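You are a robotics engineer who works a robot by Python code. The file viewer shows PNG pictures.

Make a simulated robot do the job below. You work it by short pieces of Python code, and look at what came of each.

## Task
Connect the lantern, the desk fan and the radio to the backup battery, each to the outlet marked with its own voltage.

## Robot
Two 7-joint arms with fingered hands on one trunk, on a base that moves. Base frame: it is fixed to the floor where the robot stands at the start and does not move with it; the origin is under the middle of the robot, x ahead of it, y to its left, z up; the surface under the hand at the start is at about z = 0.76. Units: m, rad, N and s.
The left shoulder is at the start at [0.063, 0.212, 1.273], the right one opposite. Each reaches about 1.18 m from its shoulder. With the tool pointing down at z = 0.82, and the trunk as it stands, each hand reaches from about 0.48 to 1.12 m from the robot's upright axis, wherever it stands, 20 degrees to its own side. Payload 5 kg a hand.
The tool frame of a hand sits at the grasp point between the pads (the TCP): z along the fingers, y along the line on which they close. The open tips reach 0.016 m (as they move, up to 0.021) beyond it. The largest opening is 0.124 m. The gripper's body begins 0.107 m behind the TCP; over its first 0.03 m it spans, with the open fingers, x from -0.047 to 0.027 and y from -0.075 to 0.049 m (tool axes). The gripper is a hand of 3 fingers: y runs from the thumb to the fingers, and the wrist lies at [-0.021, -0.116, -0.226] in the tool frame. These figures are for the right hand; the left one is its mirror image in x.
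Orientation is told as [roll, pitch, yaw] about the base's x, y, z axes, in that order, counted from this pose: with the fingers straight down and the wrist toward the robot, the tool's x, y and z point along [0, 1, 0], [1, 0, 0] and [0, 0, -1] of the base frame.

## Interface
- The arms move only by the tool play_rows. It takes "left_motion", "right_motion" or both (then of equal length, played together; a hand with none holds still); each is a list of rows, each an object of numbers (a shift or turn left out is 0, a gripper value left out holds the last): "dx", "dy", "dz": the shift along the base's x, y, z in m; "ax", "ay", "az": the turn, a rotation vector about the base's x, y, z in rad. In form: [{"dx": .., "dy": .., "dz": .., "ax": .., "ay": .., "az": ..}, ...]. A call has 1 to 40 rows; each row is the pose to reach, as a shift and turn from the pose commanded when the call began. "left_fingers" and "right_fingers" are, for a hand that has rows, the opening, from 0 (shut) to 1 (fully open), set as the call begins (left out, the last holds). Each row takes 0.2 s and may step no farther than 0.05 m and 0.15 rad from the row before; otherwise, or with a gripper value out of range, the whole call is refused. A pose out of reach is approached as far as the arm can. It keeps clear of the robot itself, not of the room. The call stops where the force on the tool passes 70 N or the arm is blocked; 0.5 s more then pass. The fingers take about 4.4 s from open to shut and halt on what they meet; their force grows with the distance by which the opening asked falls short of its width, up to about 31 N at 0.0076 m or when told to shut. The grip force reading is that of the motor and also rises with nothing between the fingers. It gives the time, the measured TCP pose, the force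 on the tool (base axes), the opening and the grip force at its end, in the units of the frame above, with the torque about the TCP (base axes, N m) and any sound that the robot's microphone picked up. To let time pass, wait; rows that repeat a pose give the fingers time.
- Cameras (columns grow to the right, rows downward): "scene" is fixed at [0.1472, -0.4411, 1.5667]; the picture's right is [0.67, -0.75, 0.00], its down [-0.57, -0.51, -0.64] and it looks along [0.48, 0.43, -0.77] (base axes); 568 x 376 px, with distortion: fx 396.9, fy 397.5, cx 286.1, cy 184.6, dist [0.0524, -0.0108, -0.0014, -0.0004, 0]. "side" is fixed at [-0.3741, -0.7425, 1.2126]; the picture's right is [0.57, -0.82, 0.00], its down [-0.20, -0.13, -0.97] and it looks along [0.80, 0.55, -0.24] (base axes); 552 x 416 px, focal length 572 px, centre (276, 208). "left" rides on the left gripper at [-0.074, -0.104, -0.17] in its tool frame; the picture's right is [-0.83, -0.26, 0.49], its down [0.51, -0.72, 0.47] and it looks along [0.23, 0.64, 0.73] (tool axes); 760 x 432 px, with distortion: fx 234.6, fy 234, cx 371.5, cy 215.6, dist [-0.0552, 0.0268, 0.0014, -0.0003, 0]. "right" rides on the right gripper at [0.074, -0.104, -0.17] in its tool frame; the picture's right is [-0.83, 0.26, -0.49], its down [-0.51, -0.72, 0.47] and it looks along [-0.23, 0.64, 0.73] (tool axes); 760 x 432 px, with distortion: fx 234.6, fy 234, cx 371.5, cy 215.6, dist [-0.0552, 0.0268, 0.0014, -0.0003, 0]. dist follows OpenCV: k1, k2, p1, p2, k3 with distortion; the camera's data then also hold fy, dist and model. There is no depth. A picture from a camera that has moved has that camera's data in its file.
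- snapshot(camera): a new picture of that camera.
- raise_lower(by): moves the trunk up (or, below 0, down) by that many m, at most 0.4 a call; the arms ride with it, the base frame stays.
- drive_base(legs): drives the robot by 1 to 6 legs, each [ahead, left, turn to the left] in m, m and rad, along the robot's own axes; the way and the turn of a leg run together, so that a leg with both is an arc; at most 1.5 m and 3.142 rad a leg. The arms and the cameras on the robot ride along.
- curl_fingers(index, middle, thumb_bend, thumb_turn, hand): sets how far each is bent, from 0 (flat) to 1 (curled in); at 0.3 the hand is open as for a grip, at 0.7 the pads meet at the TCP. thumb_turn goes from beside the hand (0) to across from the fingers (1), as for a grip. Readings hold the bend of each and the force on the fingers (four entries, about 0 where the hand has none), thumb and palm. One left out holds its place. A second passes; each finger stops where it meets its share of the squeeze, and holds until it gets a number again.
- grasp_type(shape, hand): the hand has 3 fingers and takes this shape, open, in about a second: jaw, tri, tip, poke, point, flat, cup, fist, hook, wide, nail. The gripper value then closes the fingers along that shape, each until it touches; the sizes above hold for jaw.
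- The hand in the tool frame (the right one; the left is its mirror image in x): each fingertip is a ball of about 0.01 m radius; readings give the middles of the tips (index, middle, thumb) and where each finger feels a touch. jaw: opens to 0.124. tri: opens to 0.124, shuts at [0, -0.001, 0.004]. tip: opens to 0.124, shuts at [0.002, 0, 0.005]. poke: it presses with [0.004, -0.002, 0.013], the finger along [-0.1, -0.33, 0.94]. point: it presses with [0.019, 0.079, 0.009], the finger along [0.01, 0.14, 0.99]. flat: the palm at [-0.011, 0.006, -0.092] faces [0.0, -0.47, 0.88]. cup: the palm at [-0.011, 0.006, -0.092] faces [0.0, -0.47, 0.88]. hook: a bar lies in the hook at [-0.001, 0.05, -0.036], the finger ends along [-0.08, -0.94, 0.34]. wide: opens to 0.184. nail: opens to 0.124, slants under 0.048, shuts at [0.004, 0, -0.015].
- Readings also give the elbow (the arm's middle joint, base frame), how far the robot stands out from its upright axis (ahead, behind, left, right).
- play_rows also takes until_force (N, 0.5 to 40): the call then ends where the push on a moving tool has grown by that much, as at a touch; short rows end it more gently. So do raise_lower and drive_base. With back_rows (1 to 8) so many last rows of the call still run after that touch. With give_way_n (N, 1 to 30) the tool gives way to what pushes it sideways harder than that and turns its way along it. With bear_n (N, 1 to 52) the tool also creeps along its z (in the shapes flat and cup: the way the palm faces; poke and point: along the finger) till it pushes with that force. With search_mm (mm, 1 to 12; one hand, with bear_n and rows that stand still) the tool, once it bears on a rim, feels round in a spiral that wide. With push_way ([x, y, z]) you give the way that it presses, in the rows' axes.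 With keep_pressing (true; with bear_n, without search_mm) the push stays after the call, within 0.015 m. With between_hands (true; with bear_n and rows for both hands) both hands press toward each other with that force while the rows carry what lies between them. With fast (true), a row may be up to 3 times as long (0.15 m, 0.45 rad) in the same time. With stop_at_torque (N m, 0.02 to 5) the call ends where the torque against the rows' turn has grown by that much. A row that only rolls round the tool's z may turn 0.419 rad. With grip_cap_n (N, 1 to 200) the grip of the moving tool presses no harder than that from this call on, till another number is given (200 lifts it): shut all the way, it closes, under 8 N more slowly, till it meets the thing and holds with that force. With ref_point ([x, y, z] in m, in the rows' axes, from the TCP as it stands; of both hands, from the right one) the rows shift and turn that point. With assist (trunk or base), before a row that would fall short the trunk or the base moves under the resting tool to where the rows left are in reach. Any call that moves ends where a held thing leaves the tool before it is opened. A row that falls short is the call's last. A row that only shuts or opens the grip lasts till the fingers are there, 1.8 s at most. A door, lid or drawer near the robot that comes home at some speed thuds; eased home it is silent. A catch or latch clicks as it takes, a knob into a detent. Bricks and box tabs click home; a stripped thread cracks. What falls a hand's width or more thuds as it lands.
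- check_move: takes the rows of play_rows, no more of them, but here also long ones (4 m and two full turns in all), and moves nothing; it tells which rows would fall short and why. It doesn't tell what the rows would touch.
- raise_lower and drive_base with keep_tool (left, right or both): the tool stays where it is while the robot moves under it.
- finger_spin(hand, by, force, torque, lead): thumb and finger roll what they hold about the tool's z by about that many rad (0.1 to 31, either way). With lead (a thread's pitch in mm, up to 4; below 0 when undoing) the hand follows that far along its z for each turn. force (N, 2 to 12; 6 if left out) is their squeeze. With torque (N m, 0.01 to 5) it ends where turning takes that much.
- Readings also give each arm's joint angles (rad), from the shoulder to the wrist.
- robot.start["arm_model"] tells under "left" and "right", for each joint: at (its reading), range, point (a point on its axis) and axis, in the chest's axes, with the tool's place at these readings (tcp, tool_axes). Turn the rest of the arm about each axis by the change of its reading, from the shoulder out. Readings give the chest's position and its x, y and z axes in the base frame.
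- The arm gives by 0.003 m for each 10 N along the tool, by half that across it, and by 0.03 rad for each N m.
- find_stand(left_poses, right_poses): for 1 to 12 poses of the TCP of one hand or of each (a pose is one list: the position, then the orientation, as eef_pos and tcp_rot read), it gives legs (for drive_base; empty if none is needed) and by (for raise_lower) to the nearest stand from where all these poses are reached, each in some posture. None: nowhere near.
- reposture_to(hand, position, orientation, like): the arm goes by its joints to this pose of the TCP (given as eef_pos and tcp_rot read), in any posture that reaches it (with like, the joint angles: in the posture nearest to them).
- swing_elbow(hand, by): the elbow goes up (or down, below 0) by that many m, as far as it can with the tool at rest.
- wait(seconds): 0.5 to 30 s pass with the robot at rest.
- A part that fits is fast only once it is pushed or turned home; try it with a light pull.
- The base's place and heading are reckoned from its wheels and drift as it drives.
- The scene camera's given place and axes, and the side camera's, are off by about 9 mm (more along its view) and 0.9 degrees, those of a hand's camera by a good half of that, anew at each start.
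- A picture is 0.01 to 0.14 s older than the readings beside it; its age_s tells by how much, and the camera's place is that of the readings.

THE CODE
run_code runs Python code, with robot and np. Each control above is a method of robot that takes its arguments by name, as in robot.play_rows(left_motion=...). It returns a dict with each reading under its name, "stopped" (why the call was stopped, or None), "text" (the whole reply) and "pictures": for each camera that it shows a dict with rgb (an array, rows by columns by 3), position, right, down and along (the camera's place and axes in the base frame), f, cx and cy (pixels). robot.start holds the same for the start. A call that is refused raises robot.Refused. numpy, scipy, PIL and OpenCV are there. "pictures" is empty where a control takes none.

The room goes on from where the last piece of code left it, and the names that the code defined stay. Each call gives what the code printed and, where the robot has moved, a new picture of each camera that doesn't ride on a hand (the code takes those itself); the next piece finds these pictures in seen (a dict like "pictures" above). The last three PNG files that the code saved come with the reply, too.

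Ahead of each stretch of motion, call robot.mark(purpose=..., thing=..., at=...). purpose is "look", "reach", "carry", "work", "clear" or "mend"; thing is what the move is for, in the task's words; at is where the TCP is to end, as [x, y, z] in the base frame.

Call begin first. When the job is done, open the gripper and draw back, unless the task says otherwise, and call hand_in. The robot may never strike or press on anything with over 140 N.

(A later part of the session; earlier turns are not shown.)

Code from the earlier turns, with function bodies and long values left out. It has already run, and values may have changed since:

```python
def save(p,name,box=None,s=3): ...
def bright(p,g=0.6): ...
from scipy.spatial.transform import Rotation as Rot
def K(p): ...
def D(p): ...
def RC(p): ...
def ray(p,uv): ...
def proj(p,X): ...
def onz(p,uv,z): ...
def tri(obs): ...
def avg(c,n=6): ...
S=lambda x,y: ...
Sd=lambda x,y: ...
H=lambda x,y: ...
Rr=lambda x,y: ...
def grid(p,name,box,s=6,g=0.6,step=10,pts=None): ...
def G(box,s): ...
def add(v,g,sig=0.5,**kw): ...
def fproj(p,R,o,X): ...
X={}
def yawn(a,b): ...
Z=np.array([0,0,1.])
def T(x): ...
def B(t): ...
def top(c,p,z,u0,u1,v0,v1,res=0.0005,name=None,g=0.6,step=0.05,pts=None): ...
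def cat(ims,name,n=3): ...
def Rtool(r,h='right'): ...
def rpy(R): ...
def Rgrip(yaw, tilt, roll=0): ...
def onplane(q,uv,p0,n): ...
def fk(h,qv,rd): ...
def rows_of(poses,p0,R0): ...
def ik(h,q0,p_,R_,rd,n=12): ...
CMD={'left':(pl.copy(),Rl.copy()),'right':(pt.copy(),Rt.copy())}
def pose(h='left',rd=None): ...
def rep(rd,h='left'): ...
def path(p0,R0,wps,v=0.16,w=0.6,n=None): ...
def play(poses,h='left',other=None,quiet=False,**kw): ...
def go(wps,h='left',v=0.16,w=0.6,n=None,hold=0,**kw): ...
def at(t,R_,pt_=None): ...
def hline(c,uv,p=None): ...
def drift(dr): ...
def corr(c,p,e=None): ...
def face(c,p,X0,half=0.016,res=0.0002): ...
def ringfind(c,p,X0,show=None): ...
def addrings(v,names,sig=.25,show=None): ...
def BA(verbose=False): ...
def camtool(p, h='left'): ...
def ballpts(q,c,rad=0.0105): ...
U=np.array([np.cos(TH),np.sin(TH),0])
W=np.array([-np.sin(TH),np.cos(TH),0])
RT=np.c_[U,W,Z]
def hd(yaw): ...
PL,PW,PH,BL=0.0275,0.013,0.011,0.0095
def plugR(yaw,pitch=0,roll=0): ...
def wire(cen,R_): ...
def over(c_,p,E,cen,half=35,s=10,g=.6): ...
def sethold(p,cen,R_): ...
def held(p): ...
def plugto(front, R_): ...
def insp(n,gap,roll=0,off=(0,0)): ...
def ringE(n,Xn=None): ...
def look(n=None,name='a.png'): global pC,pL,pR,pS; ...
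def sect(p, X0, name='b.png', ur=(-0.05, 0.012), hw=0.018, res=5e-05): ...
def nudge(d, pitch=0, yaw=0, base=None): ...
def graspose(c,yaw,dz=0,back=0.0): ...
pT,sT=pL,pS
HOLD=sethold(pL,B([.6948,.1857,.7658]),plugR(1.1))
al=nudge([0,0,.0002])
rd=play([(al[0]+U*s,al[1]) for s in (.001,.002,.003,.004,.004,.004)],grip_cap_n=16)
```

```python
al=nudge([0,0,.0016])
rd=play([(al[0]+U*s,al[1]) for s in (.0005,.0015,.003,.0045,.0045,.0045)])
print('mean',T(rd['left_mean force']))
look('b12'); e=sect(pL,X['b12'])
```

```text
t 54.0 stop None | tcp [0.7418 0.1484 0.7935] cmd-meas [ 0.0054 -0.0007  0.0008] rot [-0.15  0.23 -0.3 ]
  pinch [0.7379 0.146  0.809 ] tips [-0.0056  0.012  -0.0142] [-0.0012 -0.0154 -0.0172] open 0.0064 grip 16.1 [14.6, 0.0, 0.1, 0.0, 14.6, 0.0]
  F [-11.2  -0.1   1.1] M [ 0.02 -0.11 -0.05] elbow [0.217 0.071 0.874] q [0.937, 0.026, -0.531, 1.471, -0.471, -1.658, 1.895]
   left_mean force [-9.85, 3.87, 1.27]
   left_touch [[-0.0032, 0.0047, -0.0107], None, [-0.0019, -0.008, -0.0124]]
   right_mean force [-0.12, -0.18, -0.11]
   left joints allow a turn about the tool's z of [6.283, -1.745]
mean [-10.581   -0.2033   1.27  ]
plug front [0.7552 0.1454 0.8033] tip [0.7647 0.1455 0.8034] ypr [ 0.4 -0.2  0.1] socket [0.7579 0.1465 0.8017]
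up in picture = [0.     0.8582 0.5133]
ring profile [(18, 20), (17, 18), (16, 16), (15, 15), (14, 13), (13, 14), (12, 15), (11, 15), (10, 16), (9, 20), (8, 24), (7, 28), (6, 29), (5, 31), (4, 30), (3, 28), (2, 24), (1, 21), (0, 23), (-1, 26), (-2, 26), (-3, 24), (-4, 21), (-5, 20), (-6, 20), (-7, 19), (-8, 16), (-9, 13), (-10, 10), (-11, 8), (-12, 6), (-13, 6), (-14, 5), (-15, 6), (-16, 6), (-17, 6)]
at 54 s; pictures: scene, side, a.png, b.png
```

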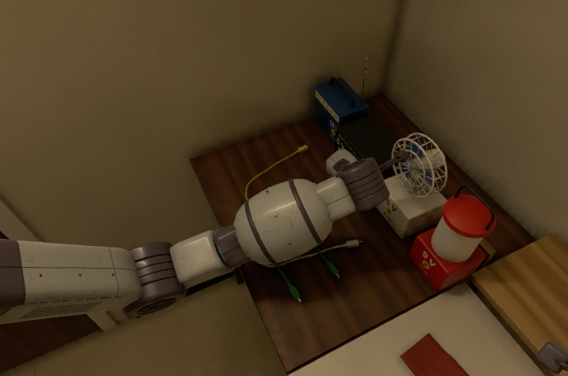

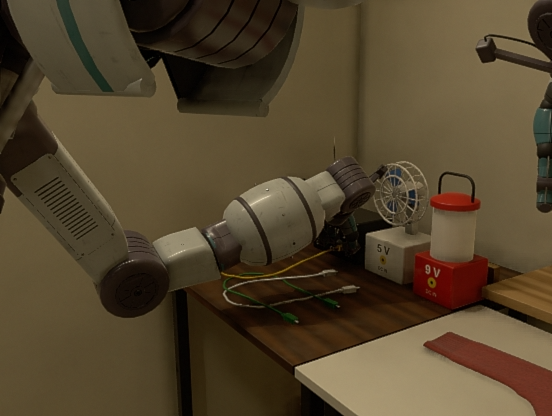

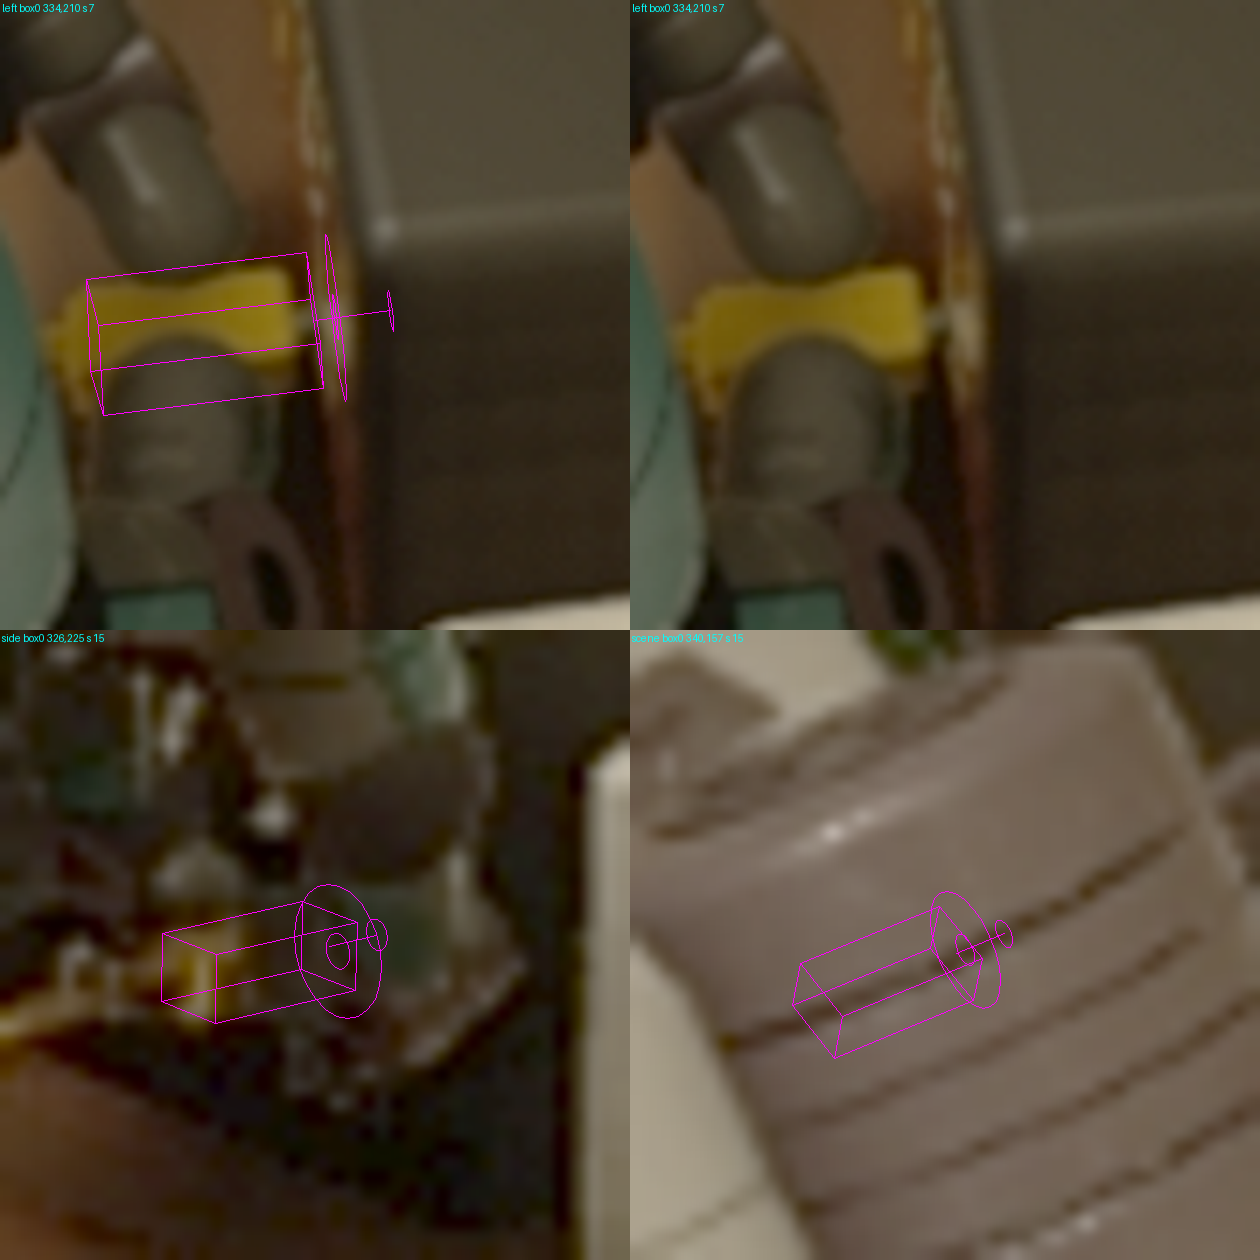

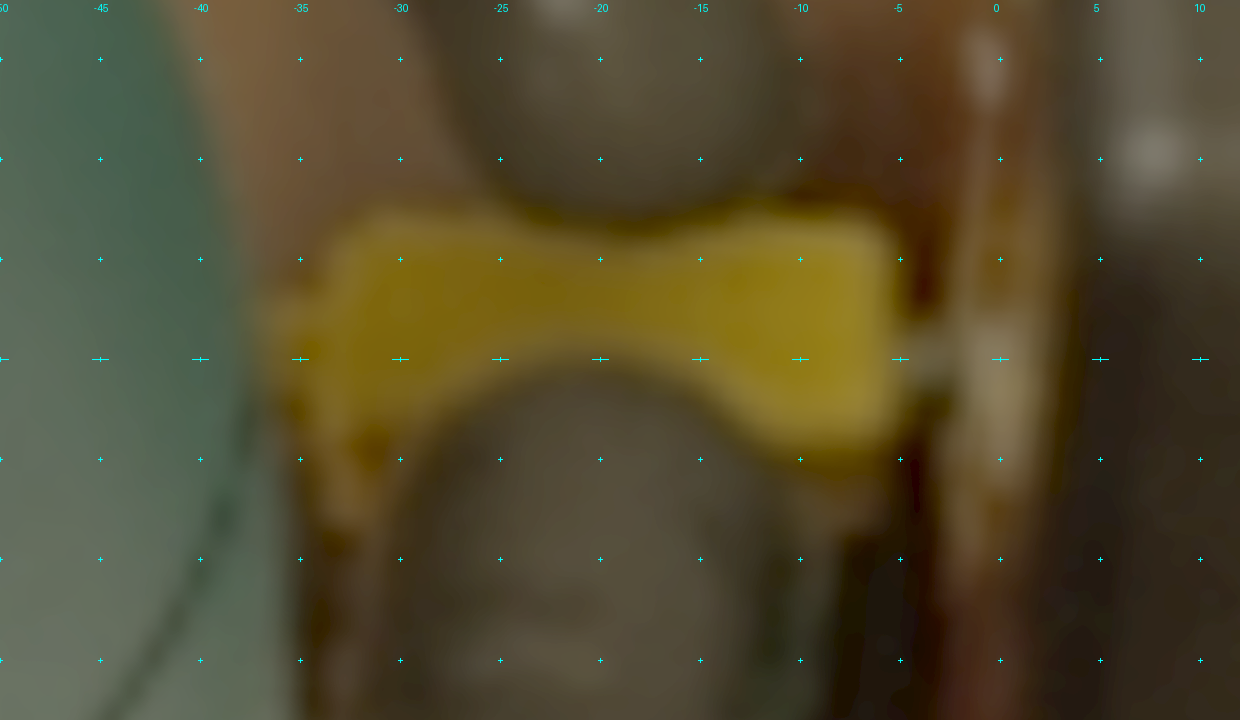

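```python
al=nudge([0,0,-.0003])
rd=play([(al[0]+U*s,al[1]) for s in (.0005,.002,.004,.0045,.0045)],grip_cap_n=26)
print('mean',T(rd['left_mean force']))
look('b12'); e=sect(pL,X['b12'])
```

```text
t 55.1 stop None | tcp [0.7475 0.1479 0.7936] cmd-meas [ 0.0042 -0.0002  0.0004] rot [-0.07  0.07 -0.25]
  pinch [0.7437 0.1455 0.8091] tips [-0.0056  0.012  -0.0142] [-0.0012 -0.0154 -0.0172] open 0.0063 grip 25.8 [24.0, 0.0, 0.1, 0.0, 23.8, 0.0]
  F [-10.8   0.3  -1.1] M [-0.01 -0.16 -0.04] elbow [0.224 0.069 0.874] q [0.944, 0.021, -0.529, 1.457, -0.471, -1.653, 1.895]
   left_touch [[-0.0008, 0.0047, -0.009], None, [-0.0006, -0.0079, -0.0107]]
   left joints allow a turn about the tool's z of [6.283, -1.745]
   heard snap
Traceback (most recent call last):
  File "code36", line 4, in <module>
    print('mean',T(rd['left_mean force']))
                   ~~^^^^^^^^^^^^^^^^^^^
KeyError: 'left_mean force'
at 55 s; pictures: scene, side
```

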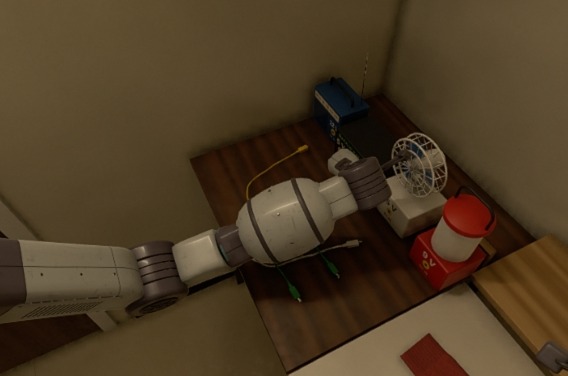

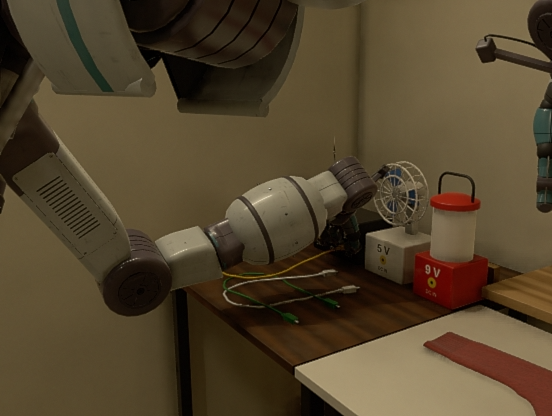

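```python
look('b12'); e=sect(pL,X['b12']); print(T(CMD['left'][0]),T(insp('b12',0)[0]))
```

```text
plug front [0.7613 0.1458 0.8036] tip [0.7708 0.1458 0.8036] ypr [ 0.5 -0.3  0.1] socket [0.7579 0.1465 0.8017]
up in picture = [-0.      0.8586  0.5127]
ring profile [(18, 17), (17, 16), (16, 13), (15, 12), (14, 11), (13, 11), (12, 11), (11, 12), (10, 12), (9, 16), (8, 26), (7, 41), (6, 54), (5, 61), (4, 65), (3, 67), (2, 67), (1, 67), (0, 67), (-1, 64), (-2, 59), (-3, 46), (-4, 31), (-5, 23), (-6, 21), (-7, 20), (-8, 15), (-9, 10), (-10, 6), (-11, 5), (-12, 4), (-13, 4), (-14, 4), (-15, 4), (-16, 4), (-17, 6)]
[0.7517 0.1477 0.794 ] [0.7449 0.1489 0.7906]
at 55 s; pictures: a.png, b.png
```

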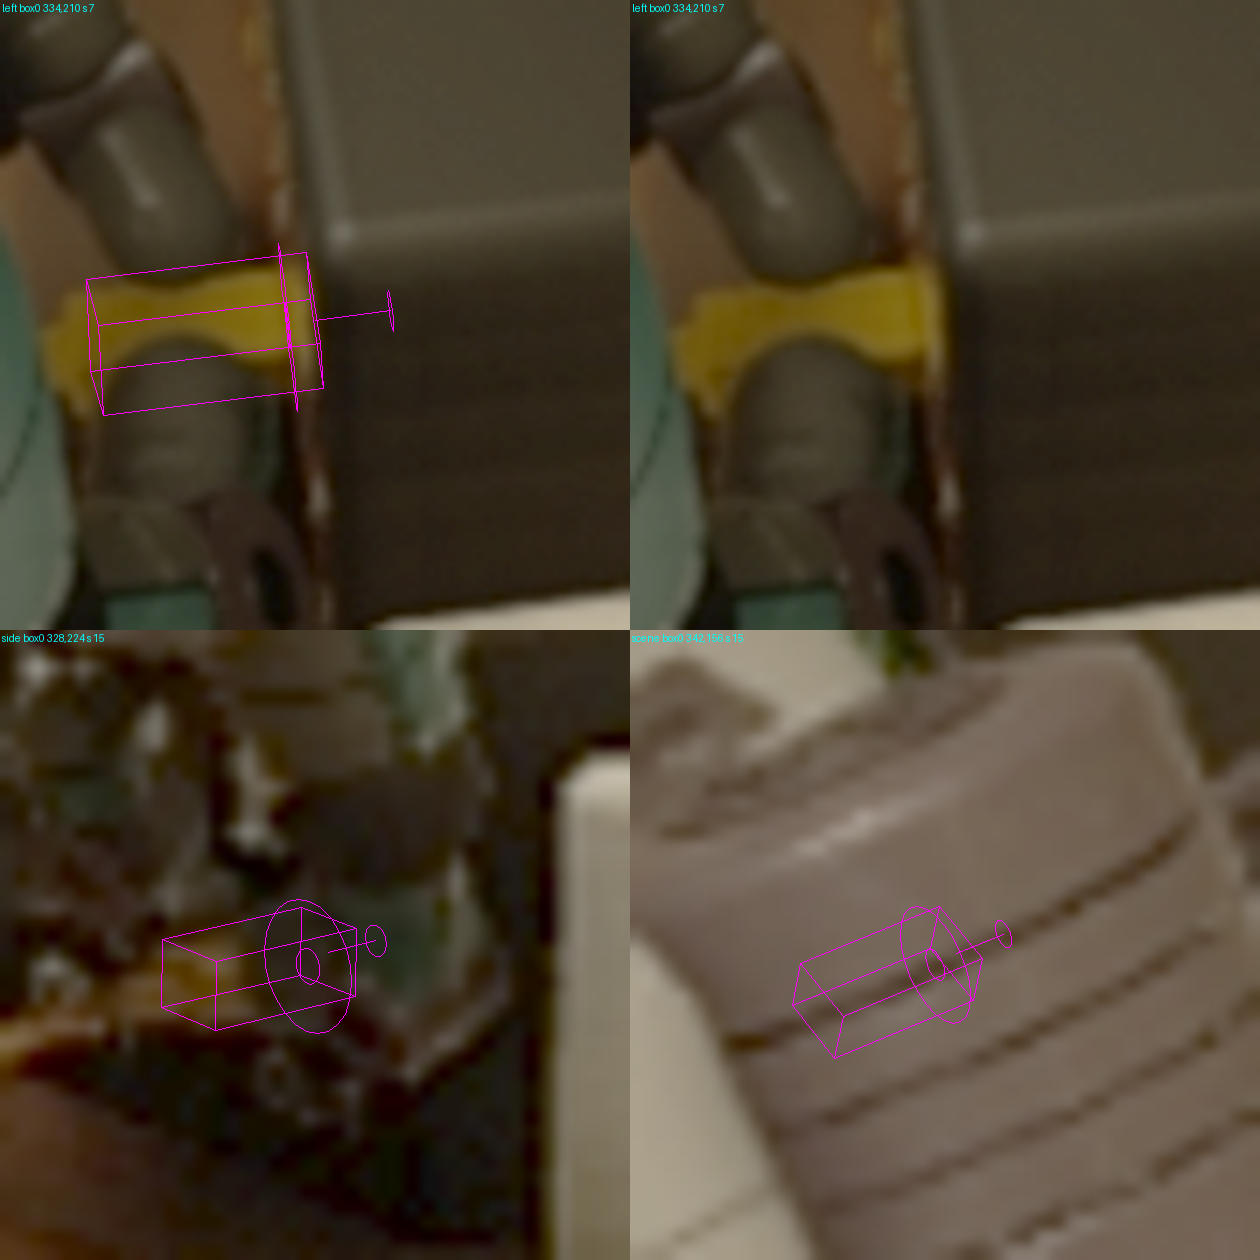

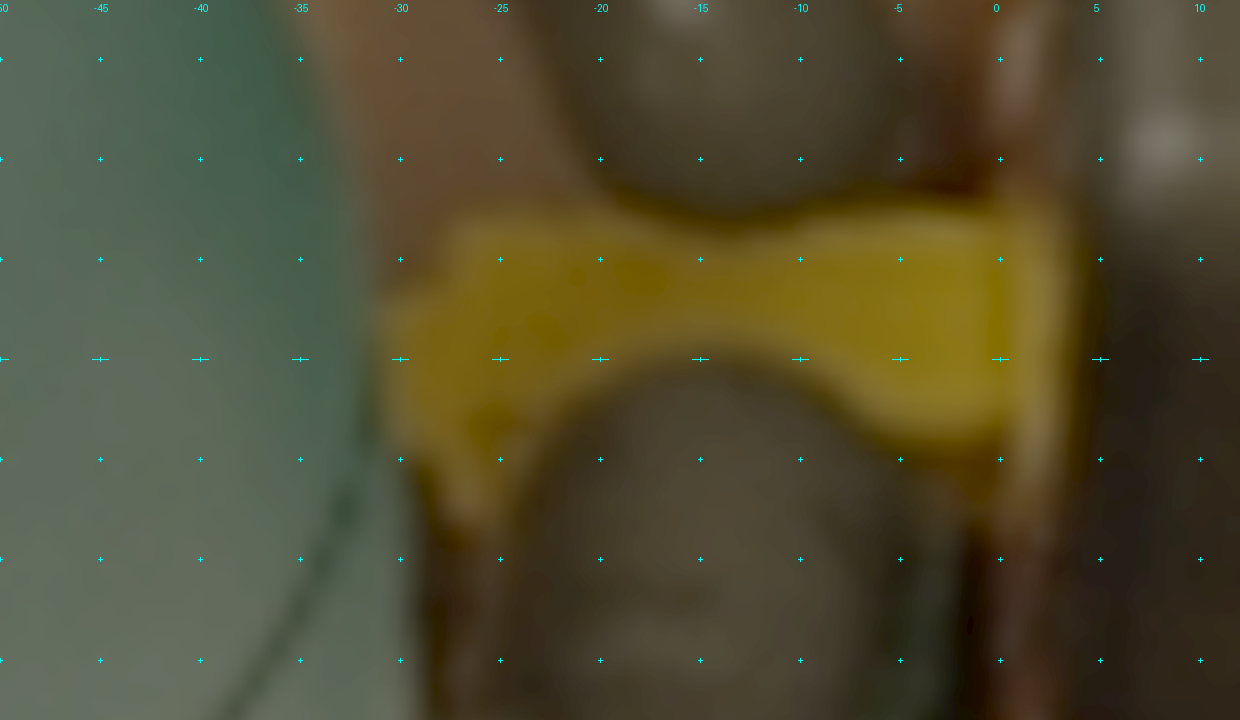

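```python
def mean(rd): return T(rd.get('left_mean force',rd['left_force']))
al=nudge([0,0,-.0003])
rd=play([(al[0]-U*s,al[1]) for s in (.003,.0058,.0058,.0058)])
print('mean',mean(rd))
pL=avg('left'); e=sect(pL,X['b12'])
```

```text
t 56.4 stop None | tcp [0.7454 0.1472 0.7923] cmd-meas [0.0005 0.0005 0.0014] rot [-0.07  0.07 -0.25]
  pinch [0.7436 0.1432 0.8078] tips [-0.0064  0.0099 -0.0131] [-0.0033 -0.0172 -0.0167] open 0.0054 grip 12.6 [17.6, 0.0, 0.1, 0.1, 18.3, 0.0]
  F [-1.2 -0.1  1.7] M [-0.03 -0.01 -0.05] elbow [0.222 0.068 0.873] q [0.939, 0.023, -0.529, 1.466, -0.473, -1.656, 1.894]
   left_mean force [-0.35, -0.29, 0.52]
   left_touch [[-0.0016, 0.0036, -0.0093], None, [-0.0017, -0.0088, -0.0116]]
   right_mean force [-0.11, 0.05, -0.13]
   left joints allow a turn about the tool's z of [6.283, -1.745]
mean [-0.212 -0.402  0.52 ]
up in picture = [0.     0.858  0.5137]
ring profile [(18, 18), (17, 17), (16, 16), (15, 15), (14, 15), (13, 15), (12, 15), (11, 16), (10, 18), (9, 25), (8, 35), (7, 47), (6, 59), (5, 65), (4, 68), (3, 67), (2, 64), (1, 62), (0, 64), (-1, 63), (-2, 60), (-3, 53), (-4, 45), (-5, 40), (-6, 37), (-7, 35), (-8, 29), (-9, 22), (-10, 14), (-11, 9), (-12, 5), (-13, 6), (-14, 6), (-15, 5), (-16, 5), (-17, 4)]
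at 56 s; pictures: scene, side, b.png
```

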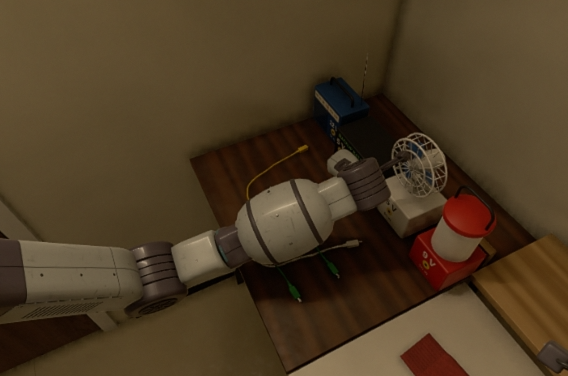

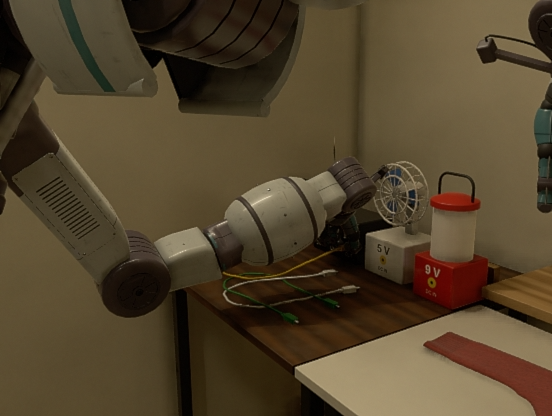

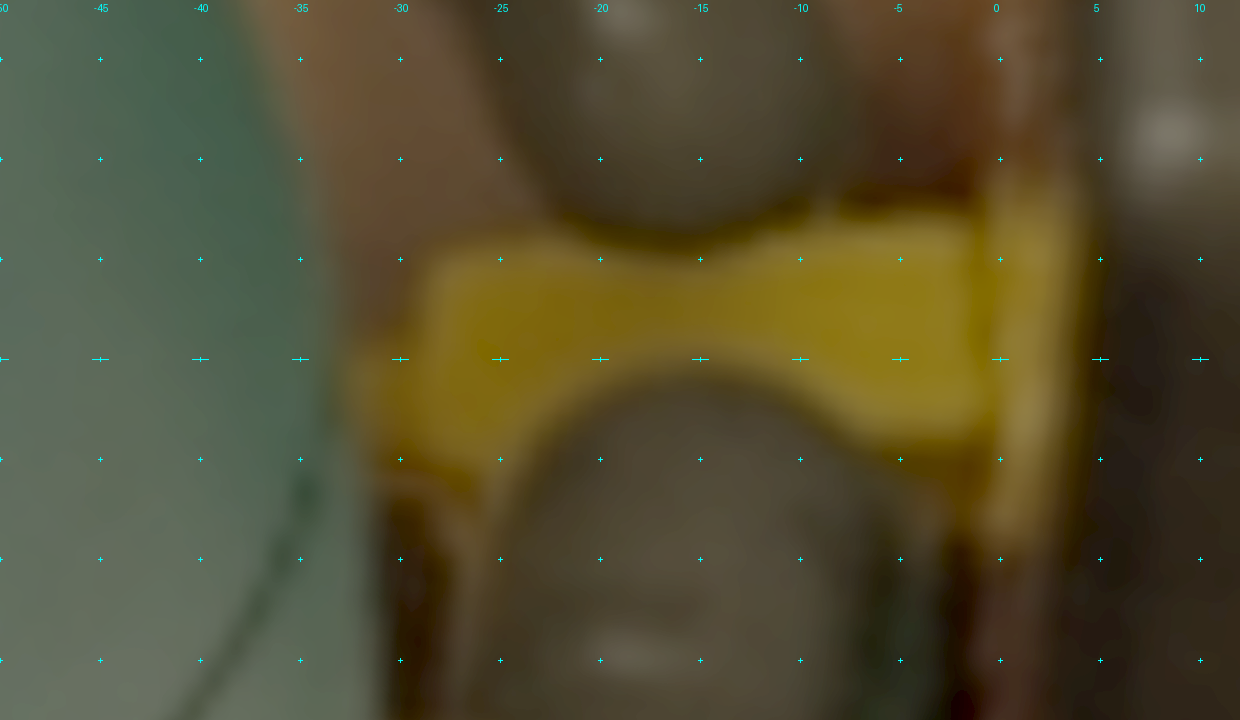

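```python
al=nudge([0,0,.0003])
rd=play([(al[0]-U*s,al[1]) for s in (.0017,.0017,.0017)])
print('mean',mean(rd))
pL=avg('left'); e=sect(pL,X['b12'])
grid(avg('right'),'a.png',(0,20,260,200),5)
```

```text
t 57.5 stop None | tcp [0.7433 0.1475 0.7926] cmd-meas [0.001  0.0002 0.0014] rot [-0.01  0.08 -0.19]
  pinch [0.7424 0.145  0.8094] tips [-0.0088  0.0107 -0.0149] [-0.0043 -0.0154 -0.0162] open 0.0055 grip 11.5 [14.9, 0.0, 0.0, 0.1, 16.7, 0.0]
  F [-0.7 -1.  -0.4] M [-0.02  0.01 -0.02] elbow [0.217 0.071 0.871] q [0.935, 0.024, -0.529, 1.471, -0.473, -1.658, 1.892]
   left_mean force [0.95, -2.07, 0.17]
   left_touch [[-0.0072, 0.0034, -0.0117], None, [-0.0072, -0.009, -0.012]]
   right_mean force [-0.1, 0.03, -0.24]
   left joints allow a turn about the tool's z of [6.283, -1.745]
mean [ 1.6712 -1.5474  0.17  ]
up in picture = [-0.      0.8586  0.5126]
ring profile [(18, 17), (17, 15), (16, 13), (15, 14), (14, 14), (13, 13), (12, 13), (11, 14), (10, 18), (9, 27), (8, 41), (7, 56), (6, 68), (5, 70), (4, 69), (3, 68), (2, 68), (1, 65), (0, 62), (-1, 58), (-2, 51), (-3, 44), (-4, 39), (-5, 36), (-6, 35), (-7, 30), (-8, 23), (-9, 17), (-10, 11), (-11, 7), (-12, 5), (-13, 5), (-14, 5), (-15, 5), (-16, 5), (-17, 6)]
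at 57 s; pictures: scene, side, b.png, a.png
```

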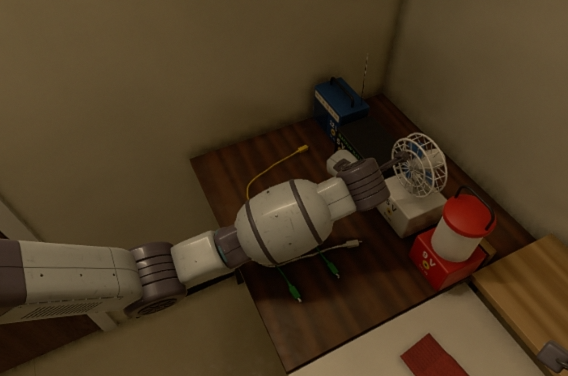

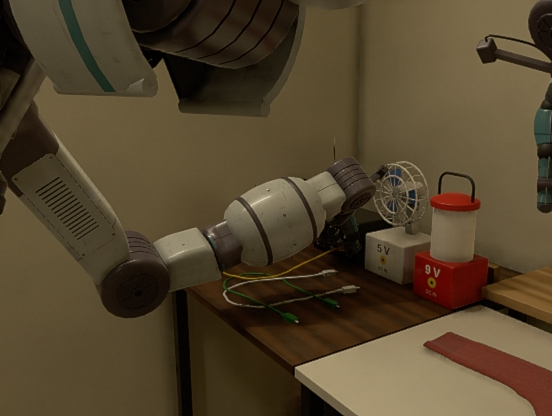

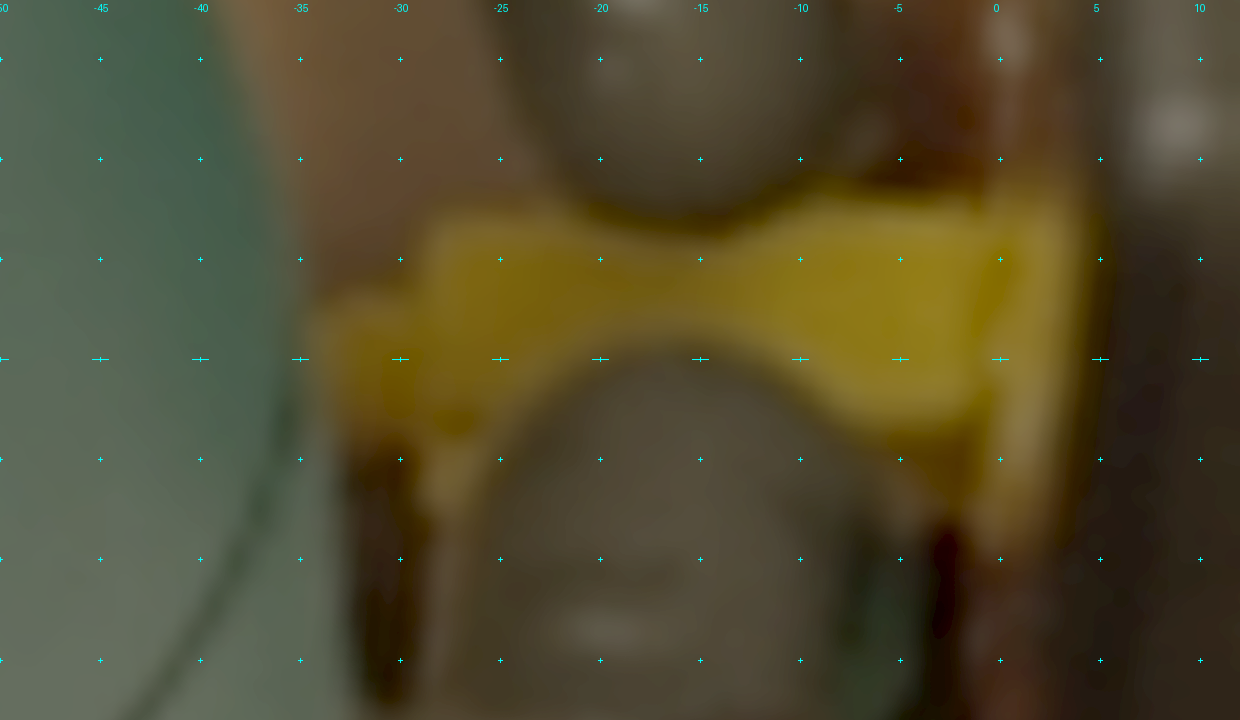

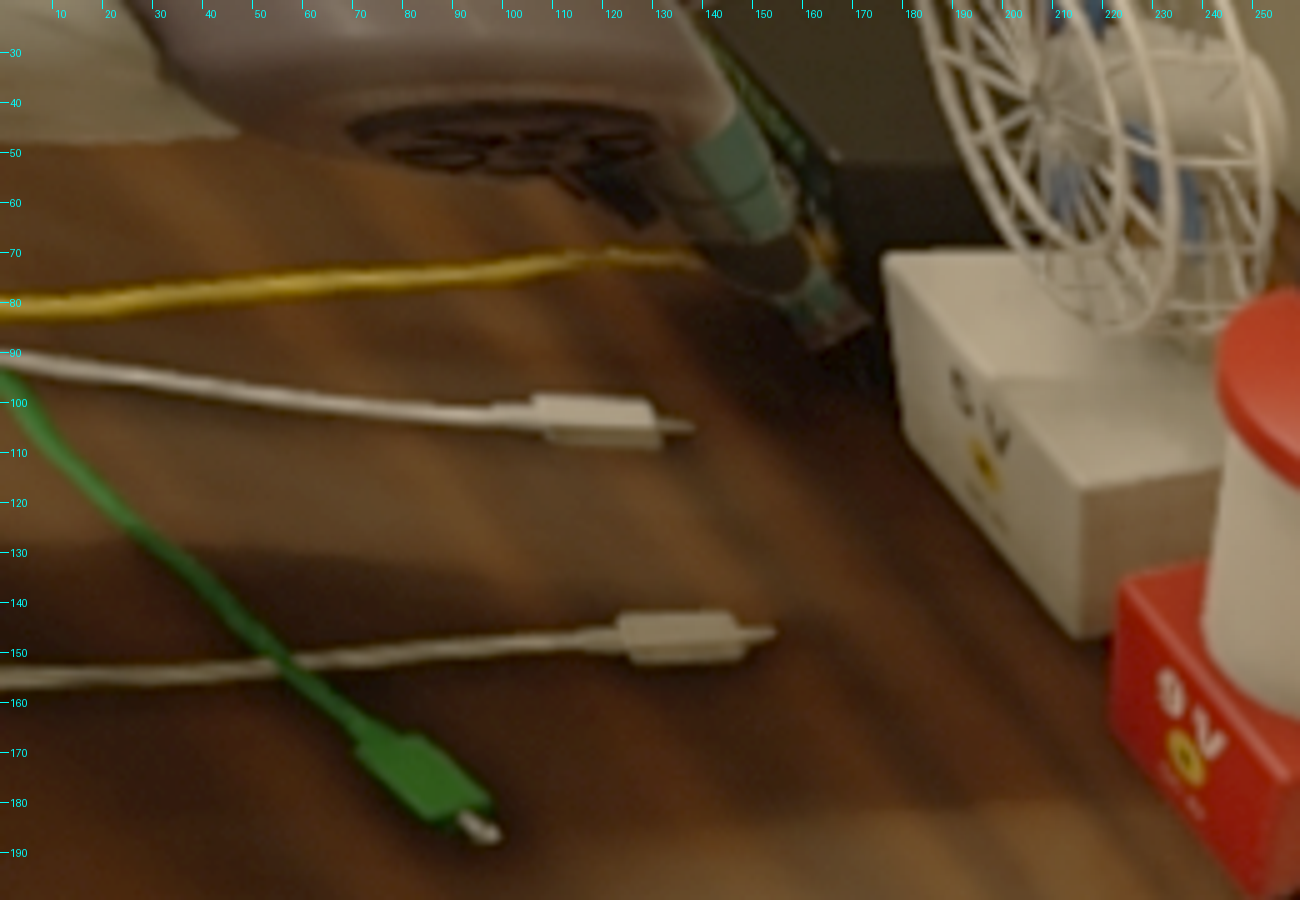

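```python
def release(thing):
    a_,b_=CMD['left']; up=(a_+Z*.028-U*.014,b_)
    robot.mark(purpose='clear',thing=thing,at=up[0].tolist())
    return play([(a_+U*.0007,b_),(a_+U*.0008+Z*.0003,b_),(a_+Z*.002,b_),(a_+Z*.010-U*.003,b_),(a_+Z*.020-U*.008,b_),up],left_fingers=0.19)
def prepose(c,yaw,back=.026,dz=.04): return graspose(c,yaw,dz,back)
rd=release('yellow cable plug')
yw=-14; c=T(X['w1t'])-hd(yw)*.0233; print(c)
robot.mark(purpose='reach',thing='white cable plug',at=graspose(c,yw)[0].tolist())
tg=prepose(c,yw,dz=.042); a_,b_=CMD['left']
rd=go([((a_+tg[0])/2+Z*.008,b_),tg],v=.14)
def plook(c,name='b.png'):
    global pL
    pL=avg('left'); save(bright(pL,.8),'a.png',None,2)
    top('left',pL,0.7715,c[0]-.035,c[0]+.035,c[1]-.035,c[1]+.035,0.0001,step=.01,name=name)
plook(c)
```

```text
t 59.9 stop None | tcp [0.7305 0.1484 0.8207] cmd-meas [-0.0002 -0.0007  0.0013] rot [-0.07  0.07 -0.25]
  pinch [0.7273 0.1472 0.8359] tips [-0.0055  0.0218 -0.0141] [-0.0026 -0.023  -0.016 ] open 0.0237 grip 0.1 [0.1, 0.1, 0.0, 0.0, 0.0, 0.0]
  F [-0.4 -0.4  0.5] M [-0.    0.01  0.  ] elbow [0.217 0.076 0.872] q [0.932, 0.042, -0.529, 1.553, -0.464, -1.719, 1.861]
   left joints allow a turn about the tool's z of [2.443, -1.396]
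[0.6725 0.1081 0.7663]
t 61.4 stop None | tcp [0.6466 0.1166 0.7965] cmd-meas [ 0.0009 -0.0007  0.001 ] rot [-0.2  -0.29  0.15]
  pinch [0.6434 0.1162 0.8118] tips [-0.0055  0.0218 -0.0141] [-0.0026 -0.023  -0.016 ] open 0.0237 grip 0.0 [0.0, 0.0, 0.0, 0.0, 0.0, 0.0]
  F [ 0.8  0.4 -0.2] M [-0.01  0.04 -0.02] elbow [0.113 0.104 0.832] q [0.747, 0.185, -0.569, 1.843, -0.365, -1.646, 1.719]
   left joints allow a turn about the tool's z of [6.283, -1.222]
at 61 s; pictures: scene, side, a.png, b.png
```

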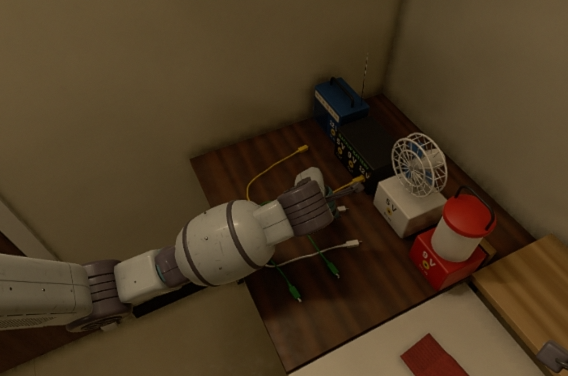

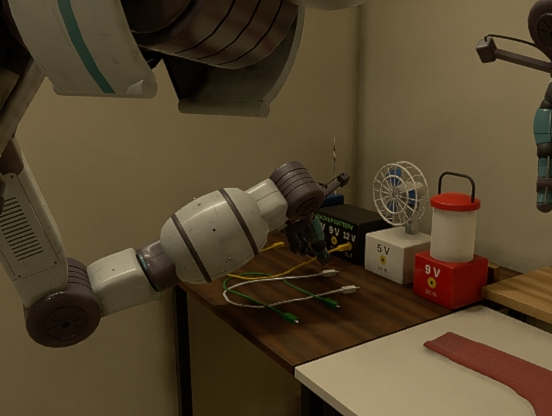

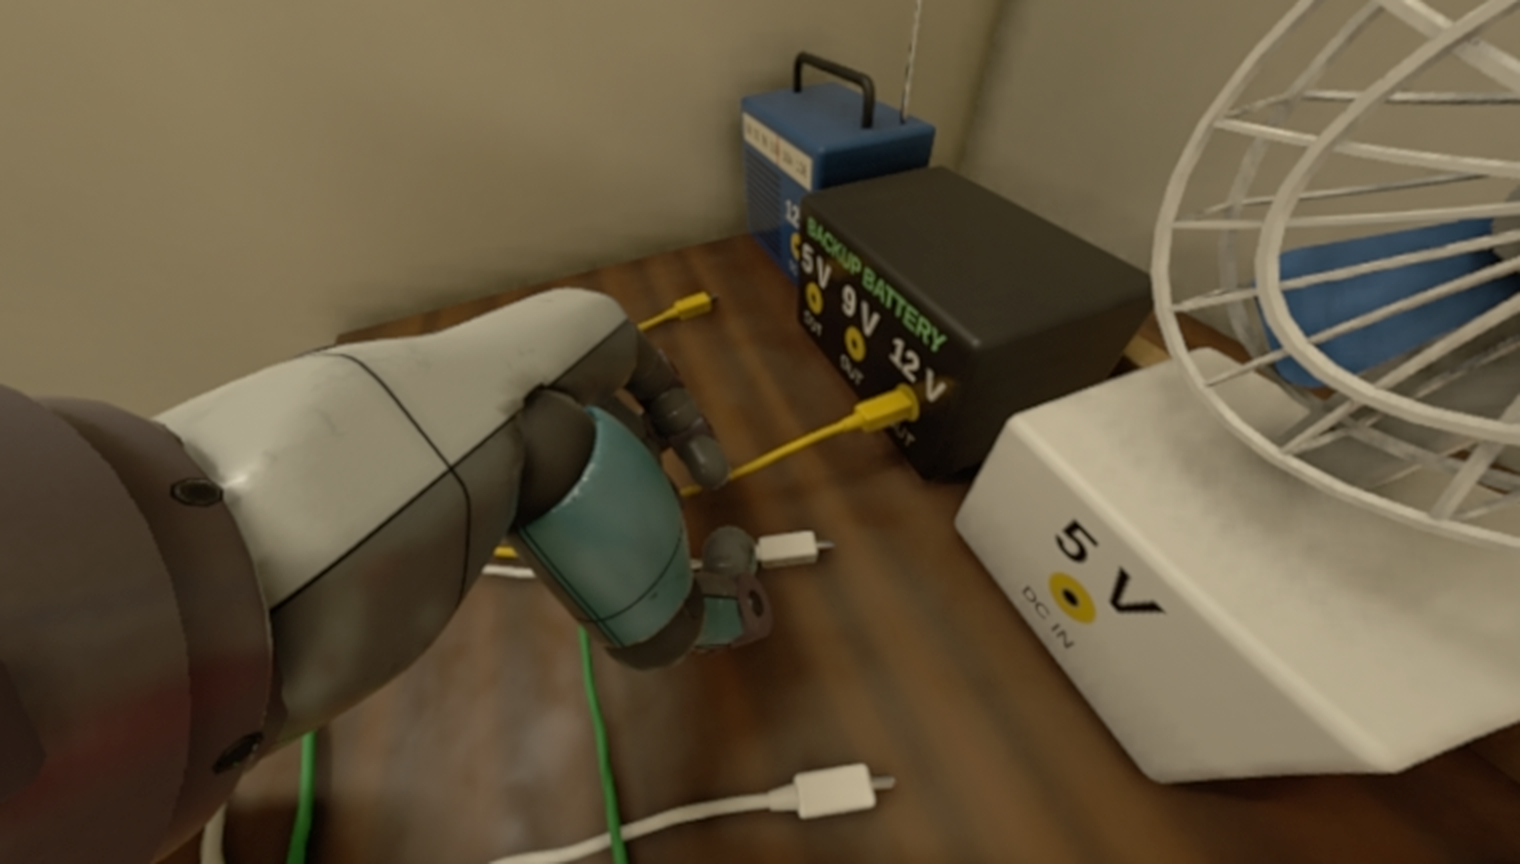

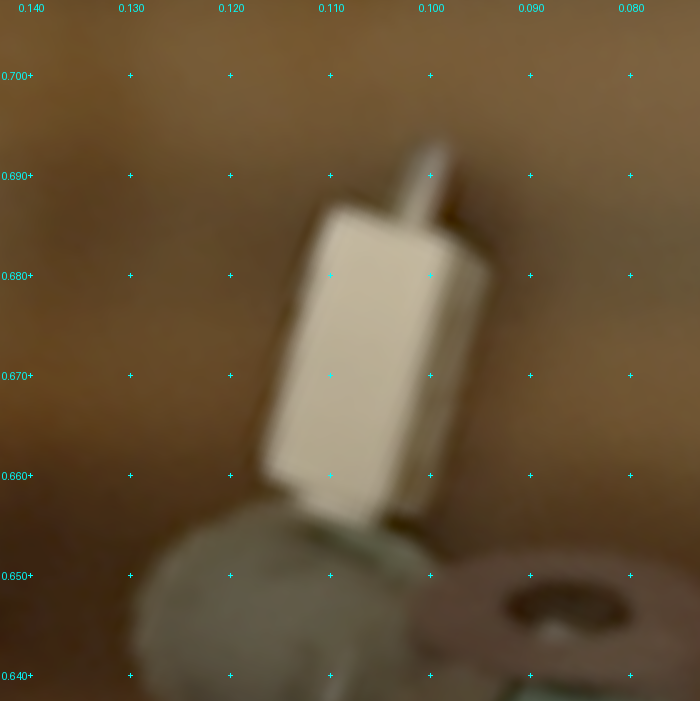

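```python
pW=pL
def ushift(c,p,n):
    uv,_=ringfind(c,p,X[n]); return (T(onz(corr(c,p),uv,X[n][2])-X[n])*1000).round(2)
for n in ['b5','b9','fan']: print(n,ushift('left',pW,n))
def grasp(c,yaw,back=0.001):
    global pT,sT
    rd=go([graspose(c,yaw,.016,back+.003),graspose(c,yaw,.005,back),graspose(c,yaw,-.003,back)],n=11,until_force=3)
    if abs(T(pose()[0])[2]-.7555)>.0025: print('UNEXPECTED HEIGHT'); return
    rd=play([CMD['left']]*3,left_fingers=0.0,grip_cap_n=15,bear_n=3.5,push_way=[0,0,-1])
    pT=avg('left'); sT=avg('side',3)
    cen,R_=held(pT); print('model centre',T(cen),'ypr',Rot.from_matrix(RT.T@R_).as_euler('ZYX',degrees=True).round(1))
    cat([over('left',pT,wire(cen,R_),cen,30,12),over('left',pT,[],cen,30,12)],'a.png',2)
grasp([.6720,.1075],-14.5)
```

```text
b5 [-0.86 -1.61  0.  ]
b9 [-0.6  -1.18  0.  ]
fan [-0.84 -0.35  0.  ]
t 64.3 stop stopped in row 11 (left hand): the force on the tool changed by as much as was asked; the commanded pose now lies on the row's line, as far along as the tool got | tcp [0.67   0.1106 0.7563] cmd-meas [ 0.0012 -0.0014 -0.0038] rot [-0.13 -0.17 -0.06]
  pinch [0.6668 0.1102 0.7716] tips [-0.0055  0.0218 -0.0141] [-0.0026 -0.023  -0.016 ] open 0.0243 grip 0.1 [0.0, 0.0, 0.0, 0.0, 0.4, 0.0]
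  F [-0.4 -0.4  1.4] M [-0.    0.03  0.01] elbow [0.123 0.114 0.84 ] q [0.784, 0.195, -0.635, 1.724, -0.34, -1.576, 1.806]
   left_touch [None, None, [0.0024, -0.0154, -0.0064]]
   left joints allow a turn about the tool's z of [6.283, -1.571]
   stopped in row 11 (left hand) the force on the tool changed by as much as was asked; the commanded pose now lies on the row's line, as far along as the tool got
t 66.5 stop None | tcp [0.6698 0.1105 0.7566] cmd-meas [ 0.0002  0.0001 -0.0003] rot [0.02 0.17 0.17]
  pinch [0.6669 0.1087 0.7725] tips [-0.0062  0.0113 -0.0139] [-0.0034 -0.0153 -0.017 ] open 0.006 grip 15.0 [14.2, 0.0, 0.1, 0.0, 14.2, 0.1]
  F [1.5 0.3 3.3] M [ 0.04  0.02 -0.02] elbow [0.123 0.114 0.84 ] q [0.782, 0.195, -0.634, 1.726, -0.342, -1.574, 1.806]
   left_mean force [0.79, -0.34, 4.56]
   left_touch [[-0.0022, 0.005, -0.0099], None, [-0.0028, -0.0088, -0.0119]]
   right_mean force [-0.21, -0.43, 0.11]
   left joints allow a turn about the tool's z of [6.283, -1.571]
model centre [0.6705 0.1066 0.7689] ypr [-14.5   0.4   0.3]
at 67 s; pictures: scene, side, a.png
```

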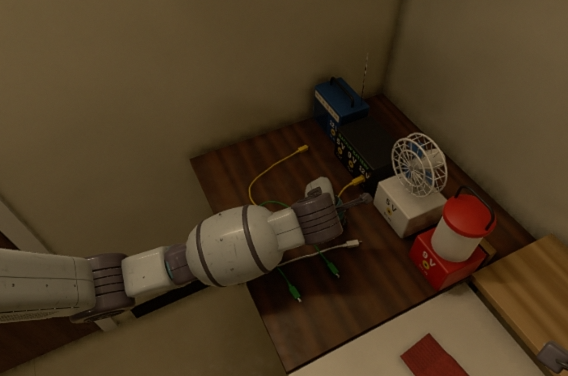

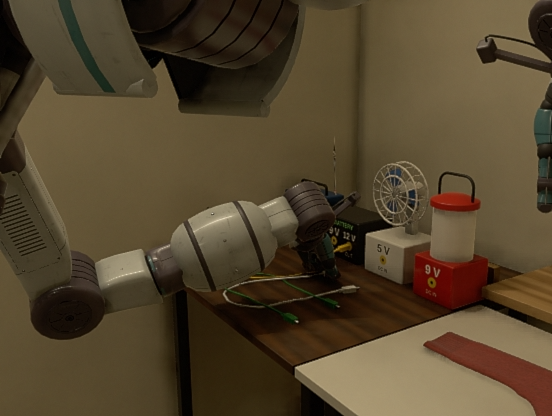

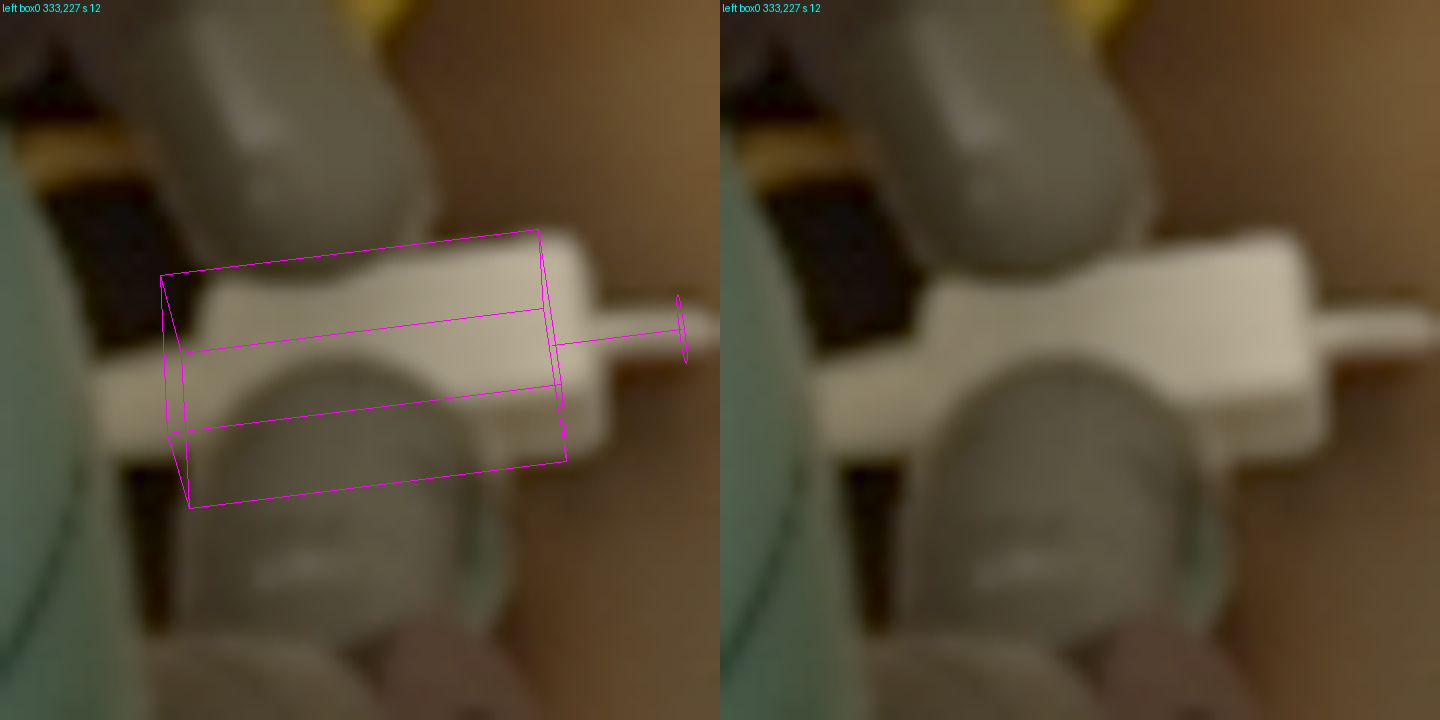

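```python
HOLD0=HOLD
def adjhold(df=0,dl=0,dz=0,yaw=0,pitch=0,base=None):
    c_,R_=base or HOLD
    return (c_+R_@np.array([df,dl,dz]),R_@Rot.from_euler('ZY',[yaw,-pitch],degrees=True).as_matrix())
HOLD=adjhold(.0029,.0002,-.002,base=HOLD0)
SAG=.0008
a_,b_=CMD['left']; tg=insp('b5',BL+.005,off=(0,SAG)); m1=insp('b5',BL+.052,off=(-.085,.028)); m2=insp('b5',BL+.022,off=(-.012,.010))
m1=(m1[0],Rot.from_rotvec([0,0,-.1]).as_matrix()@m1[1])
robot.mark(purpose='carry',thing='white cable plug to the battery 5 V outlet',at=insp('b5',0)[0].tolist())
up=[(a_+Z*h,b_) for h in (.003,.009,.017)]
rd=play(up+path(*up[-1],[(a_+Z*.048+W*.008,b_),m1,m2,tg],v=.11))
look('b5'); e=sect(pL,X['b5'])
```

```text
t 70.0 stop None | tcp [0.728  0.2585 0.7917] cmd-meas [-0.0011  0.0003  0.0017] rot [ 0.2  -0.12  0.04]
  pinch [0.7256 0.2557 0.8071] tips [-0.0062  0.0113 -0.0139] [-0.0027 -0.0162 -0.0161] open 0.005 grip 14.8 [13.6, 0.1, 0.0, 0.0, 13.7, 0.0]
  F [-0.6 -0.7  0.3] M [-0.01 -0.03  0.02] elbow [0.199 0.159 0.888] q [0.983, 0.215, -0.531, 1.475, -0.281, -1.599, 1.89]
   left_touch [[-0.0028, 0.0054, -0.0113], None, [-0.0022, -0.0087, -0.0121]]
   left joints allow a turn about the tool's z of [6.283, -2.269]
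plug front [0.744  0.2559 0.8015] tip [0.7535 0.256  0.8014] ypr [ 0.2  0.1 -0.2] socket [0.7573 0.2566 0.8017]
up in picture = [-0.      0.8617  0.5074]
ring profile [(18, 7), (17, 7), (16, 8), (15, 9), (14, 10), (13, 10), (12, 10), (11, 10), (10, 13), (9, 20), (8, 28), (7, 32), (6, 35), (5, 37), (4, 37), (3, 36), (2, 33), (1, 31), (0, 31), (-1, 31), (-2, 31), (-3, 30), (-4, 31), (-5, 33), (-6, 34), (-7, 33), (-8, 31), (-9, 26), (-10, 19), (-11, 14), (-12, 9), (-13, 6), (-14, 7), (-15, 7), (-16, 6), (-17, 6)]
at 70 s; pictures: scene, side, a.png, b.png
```

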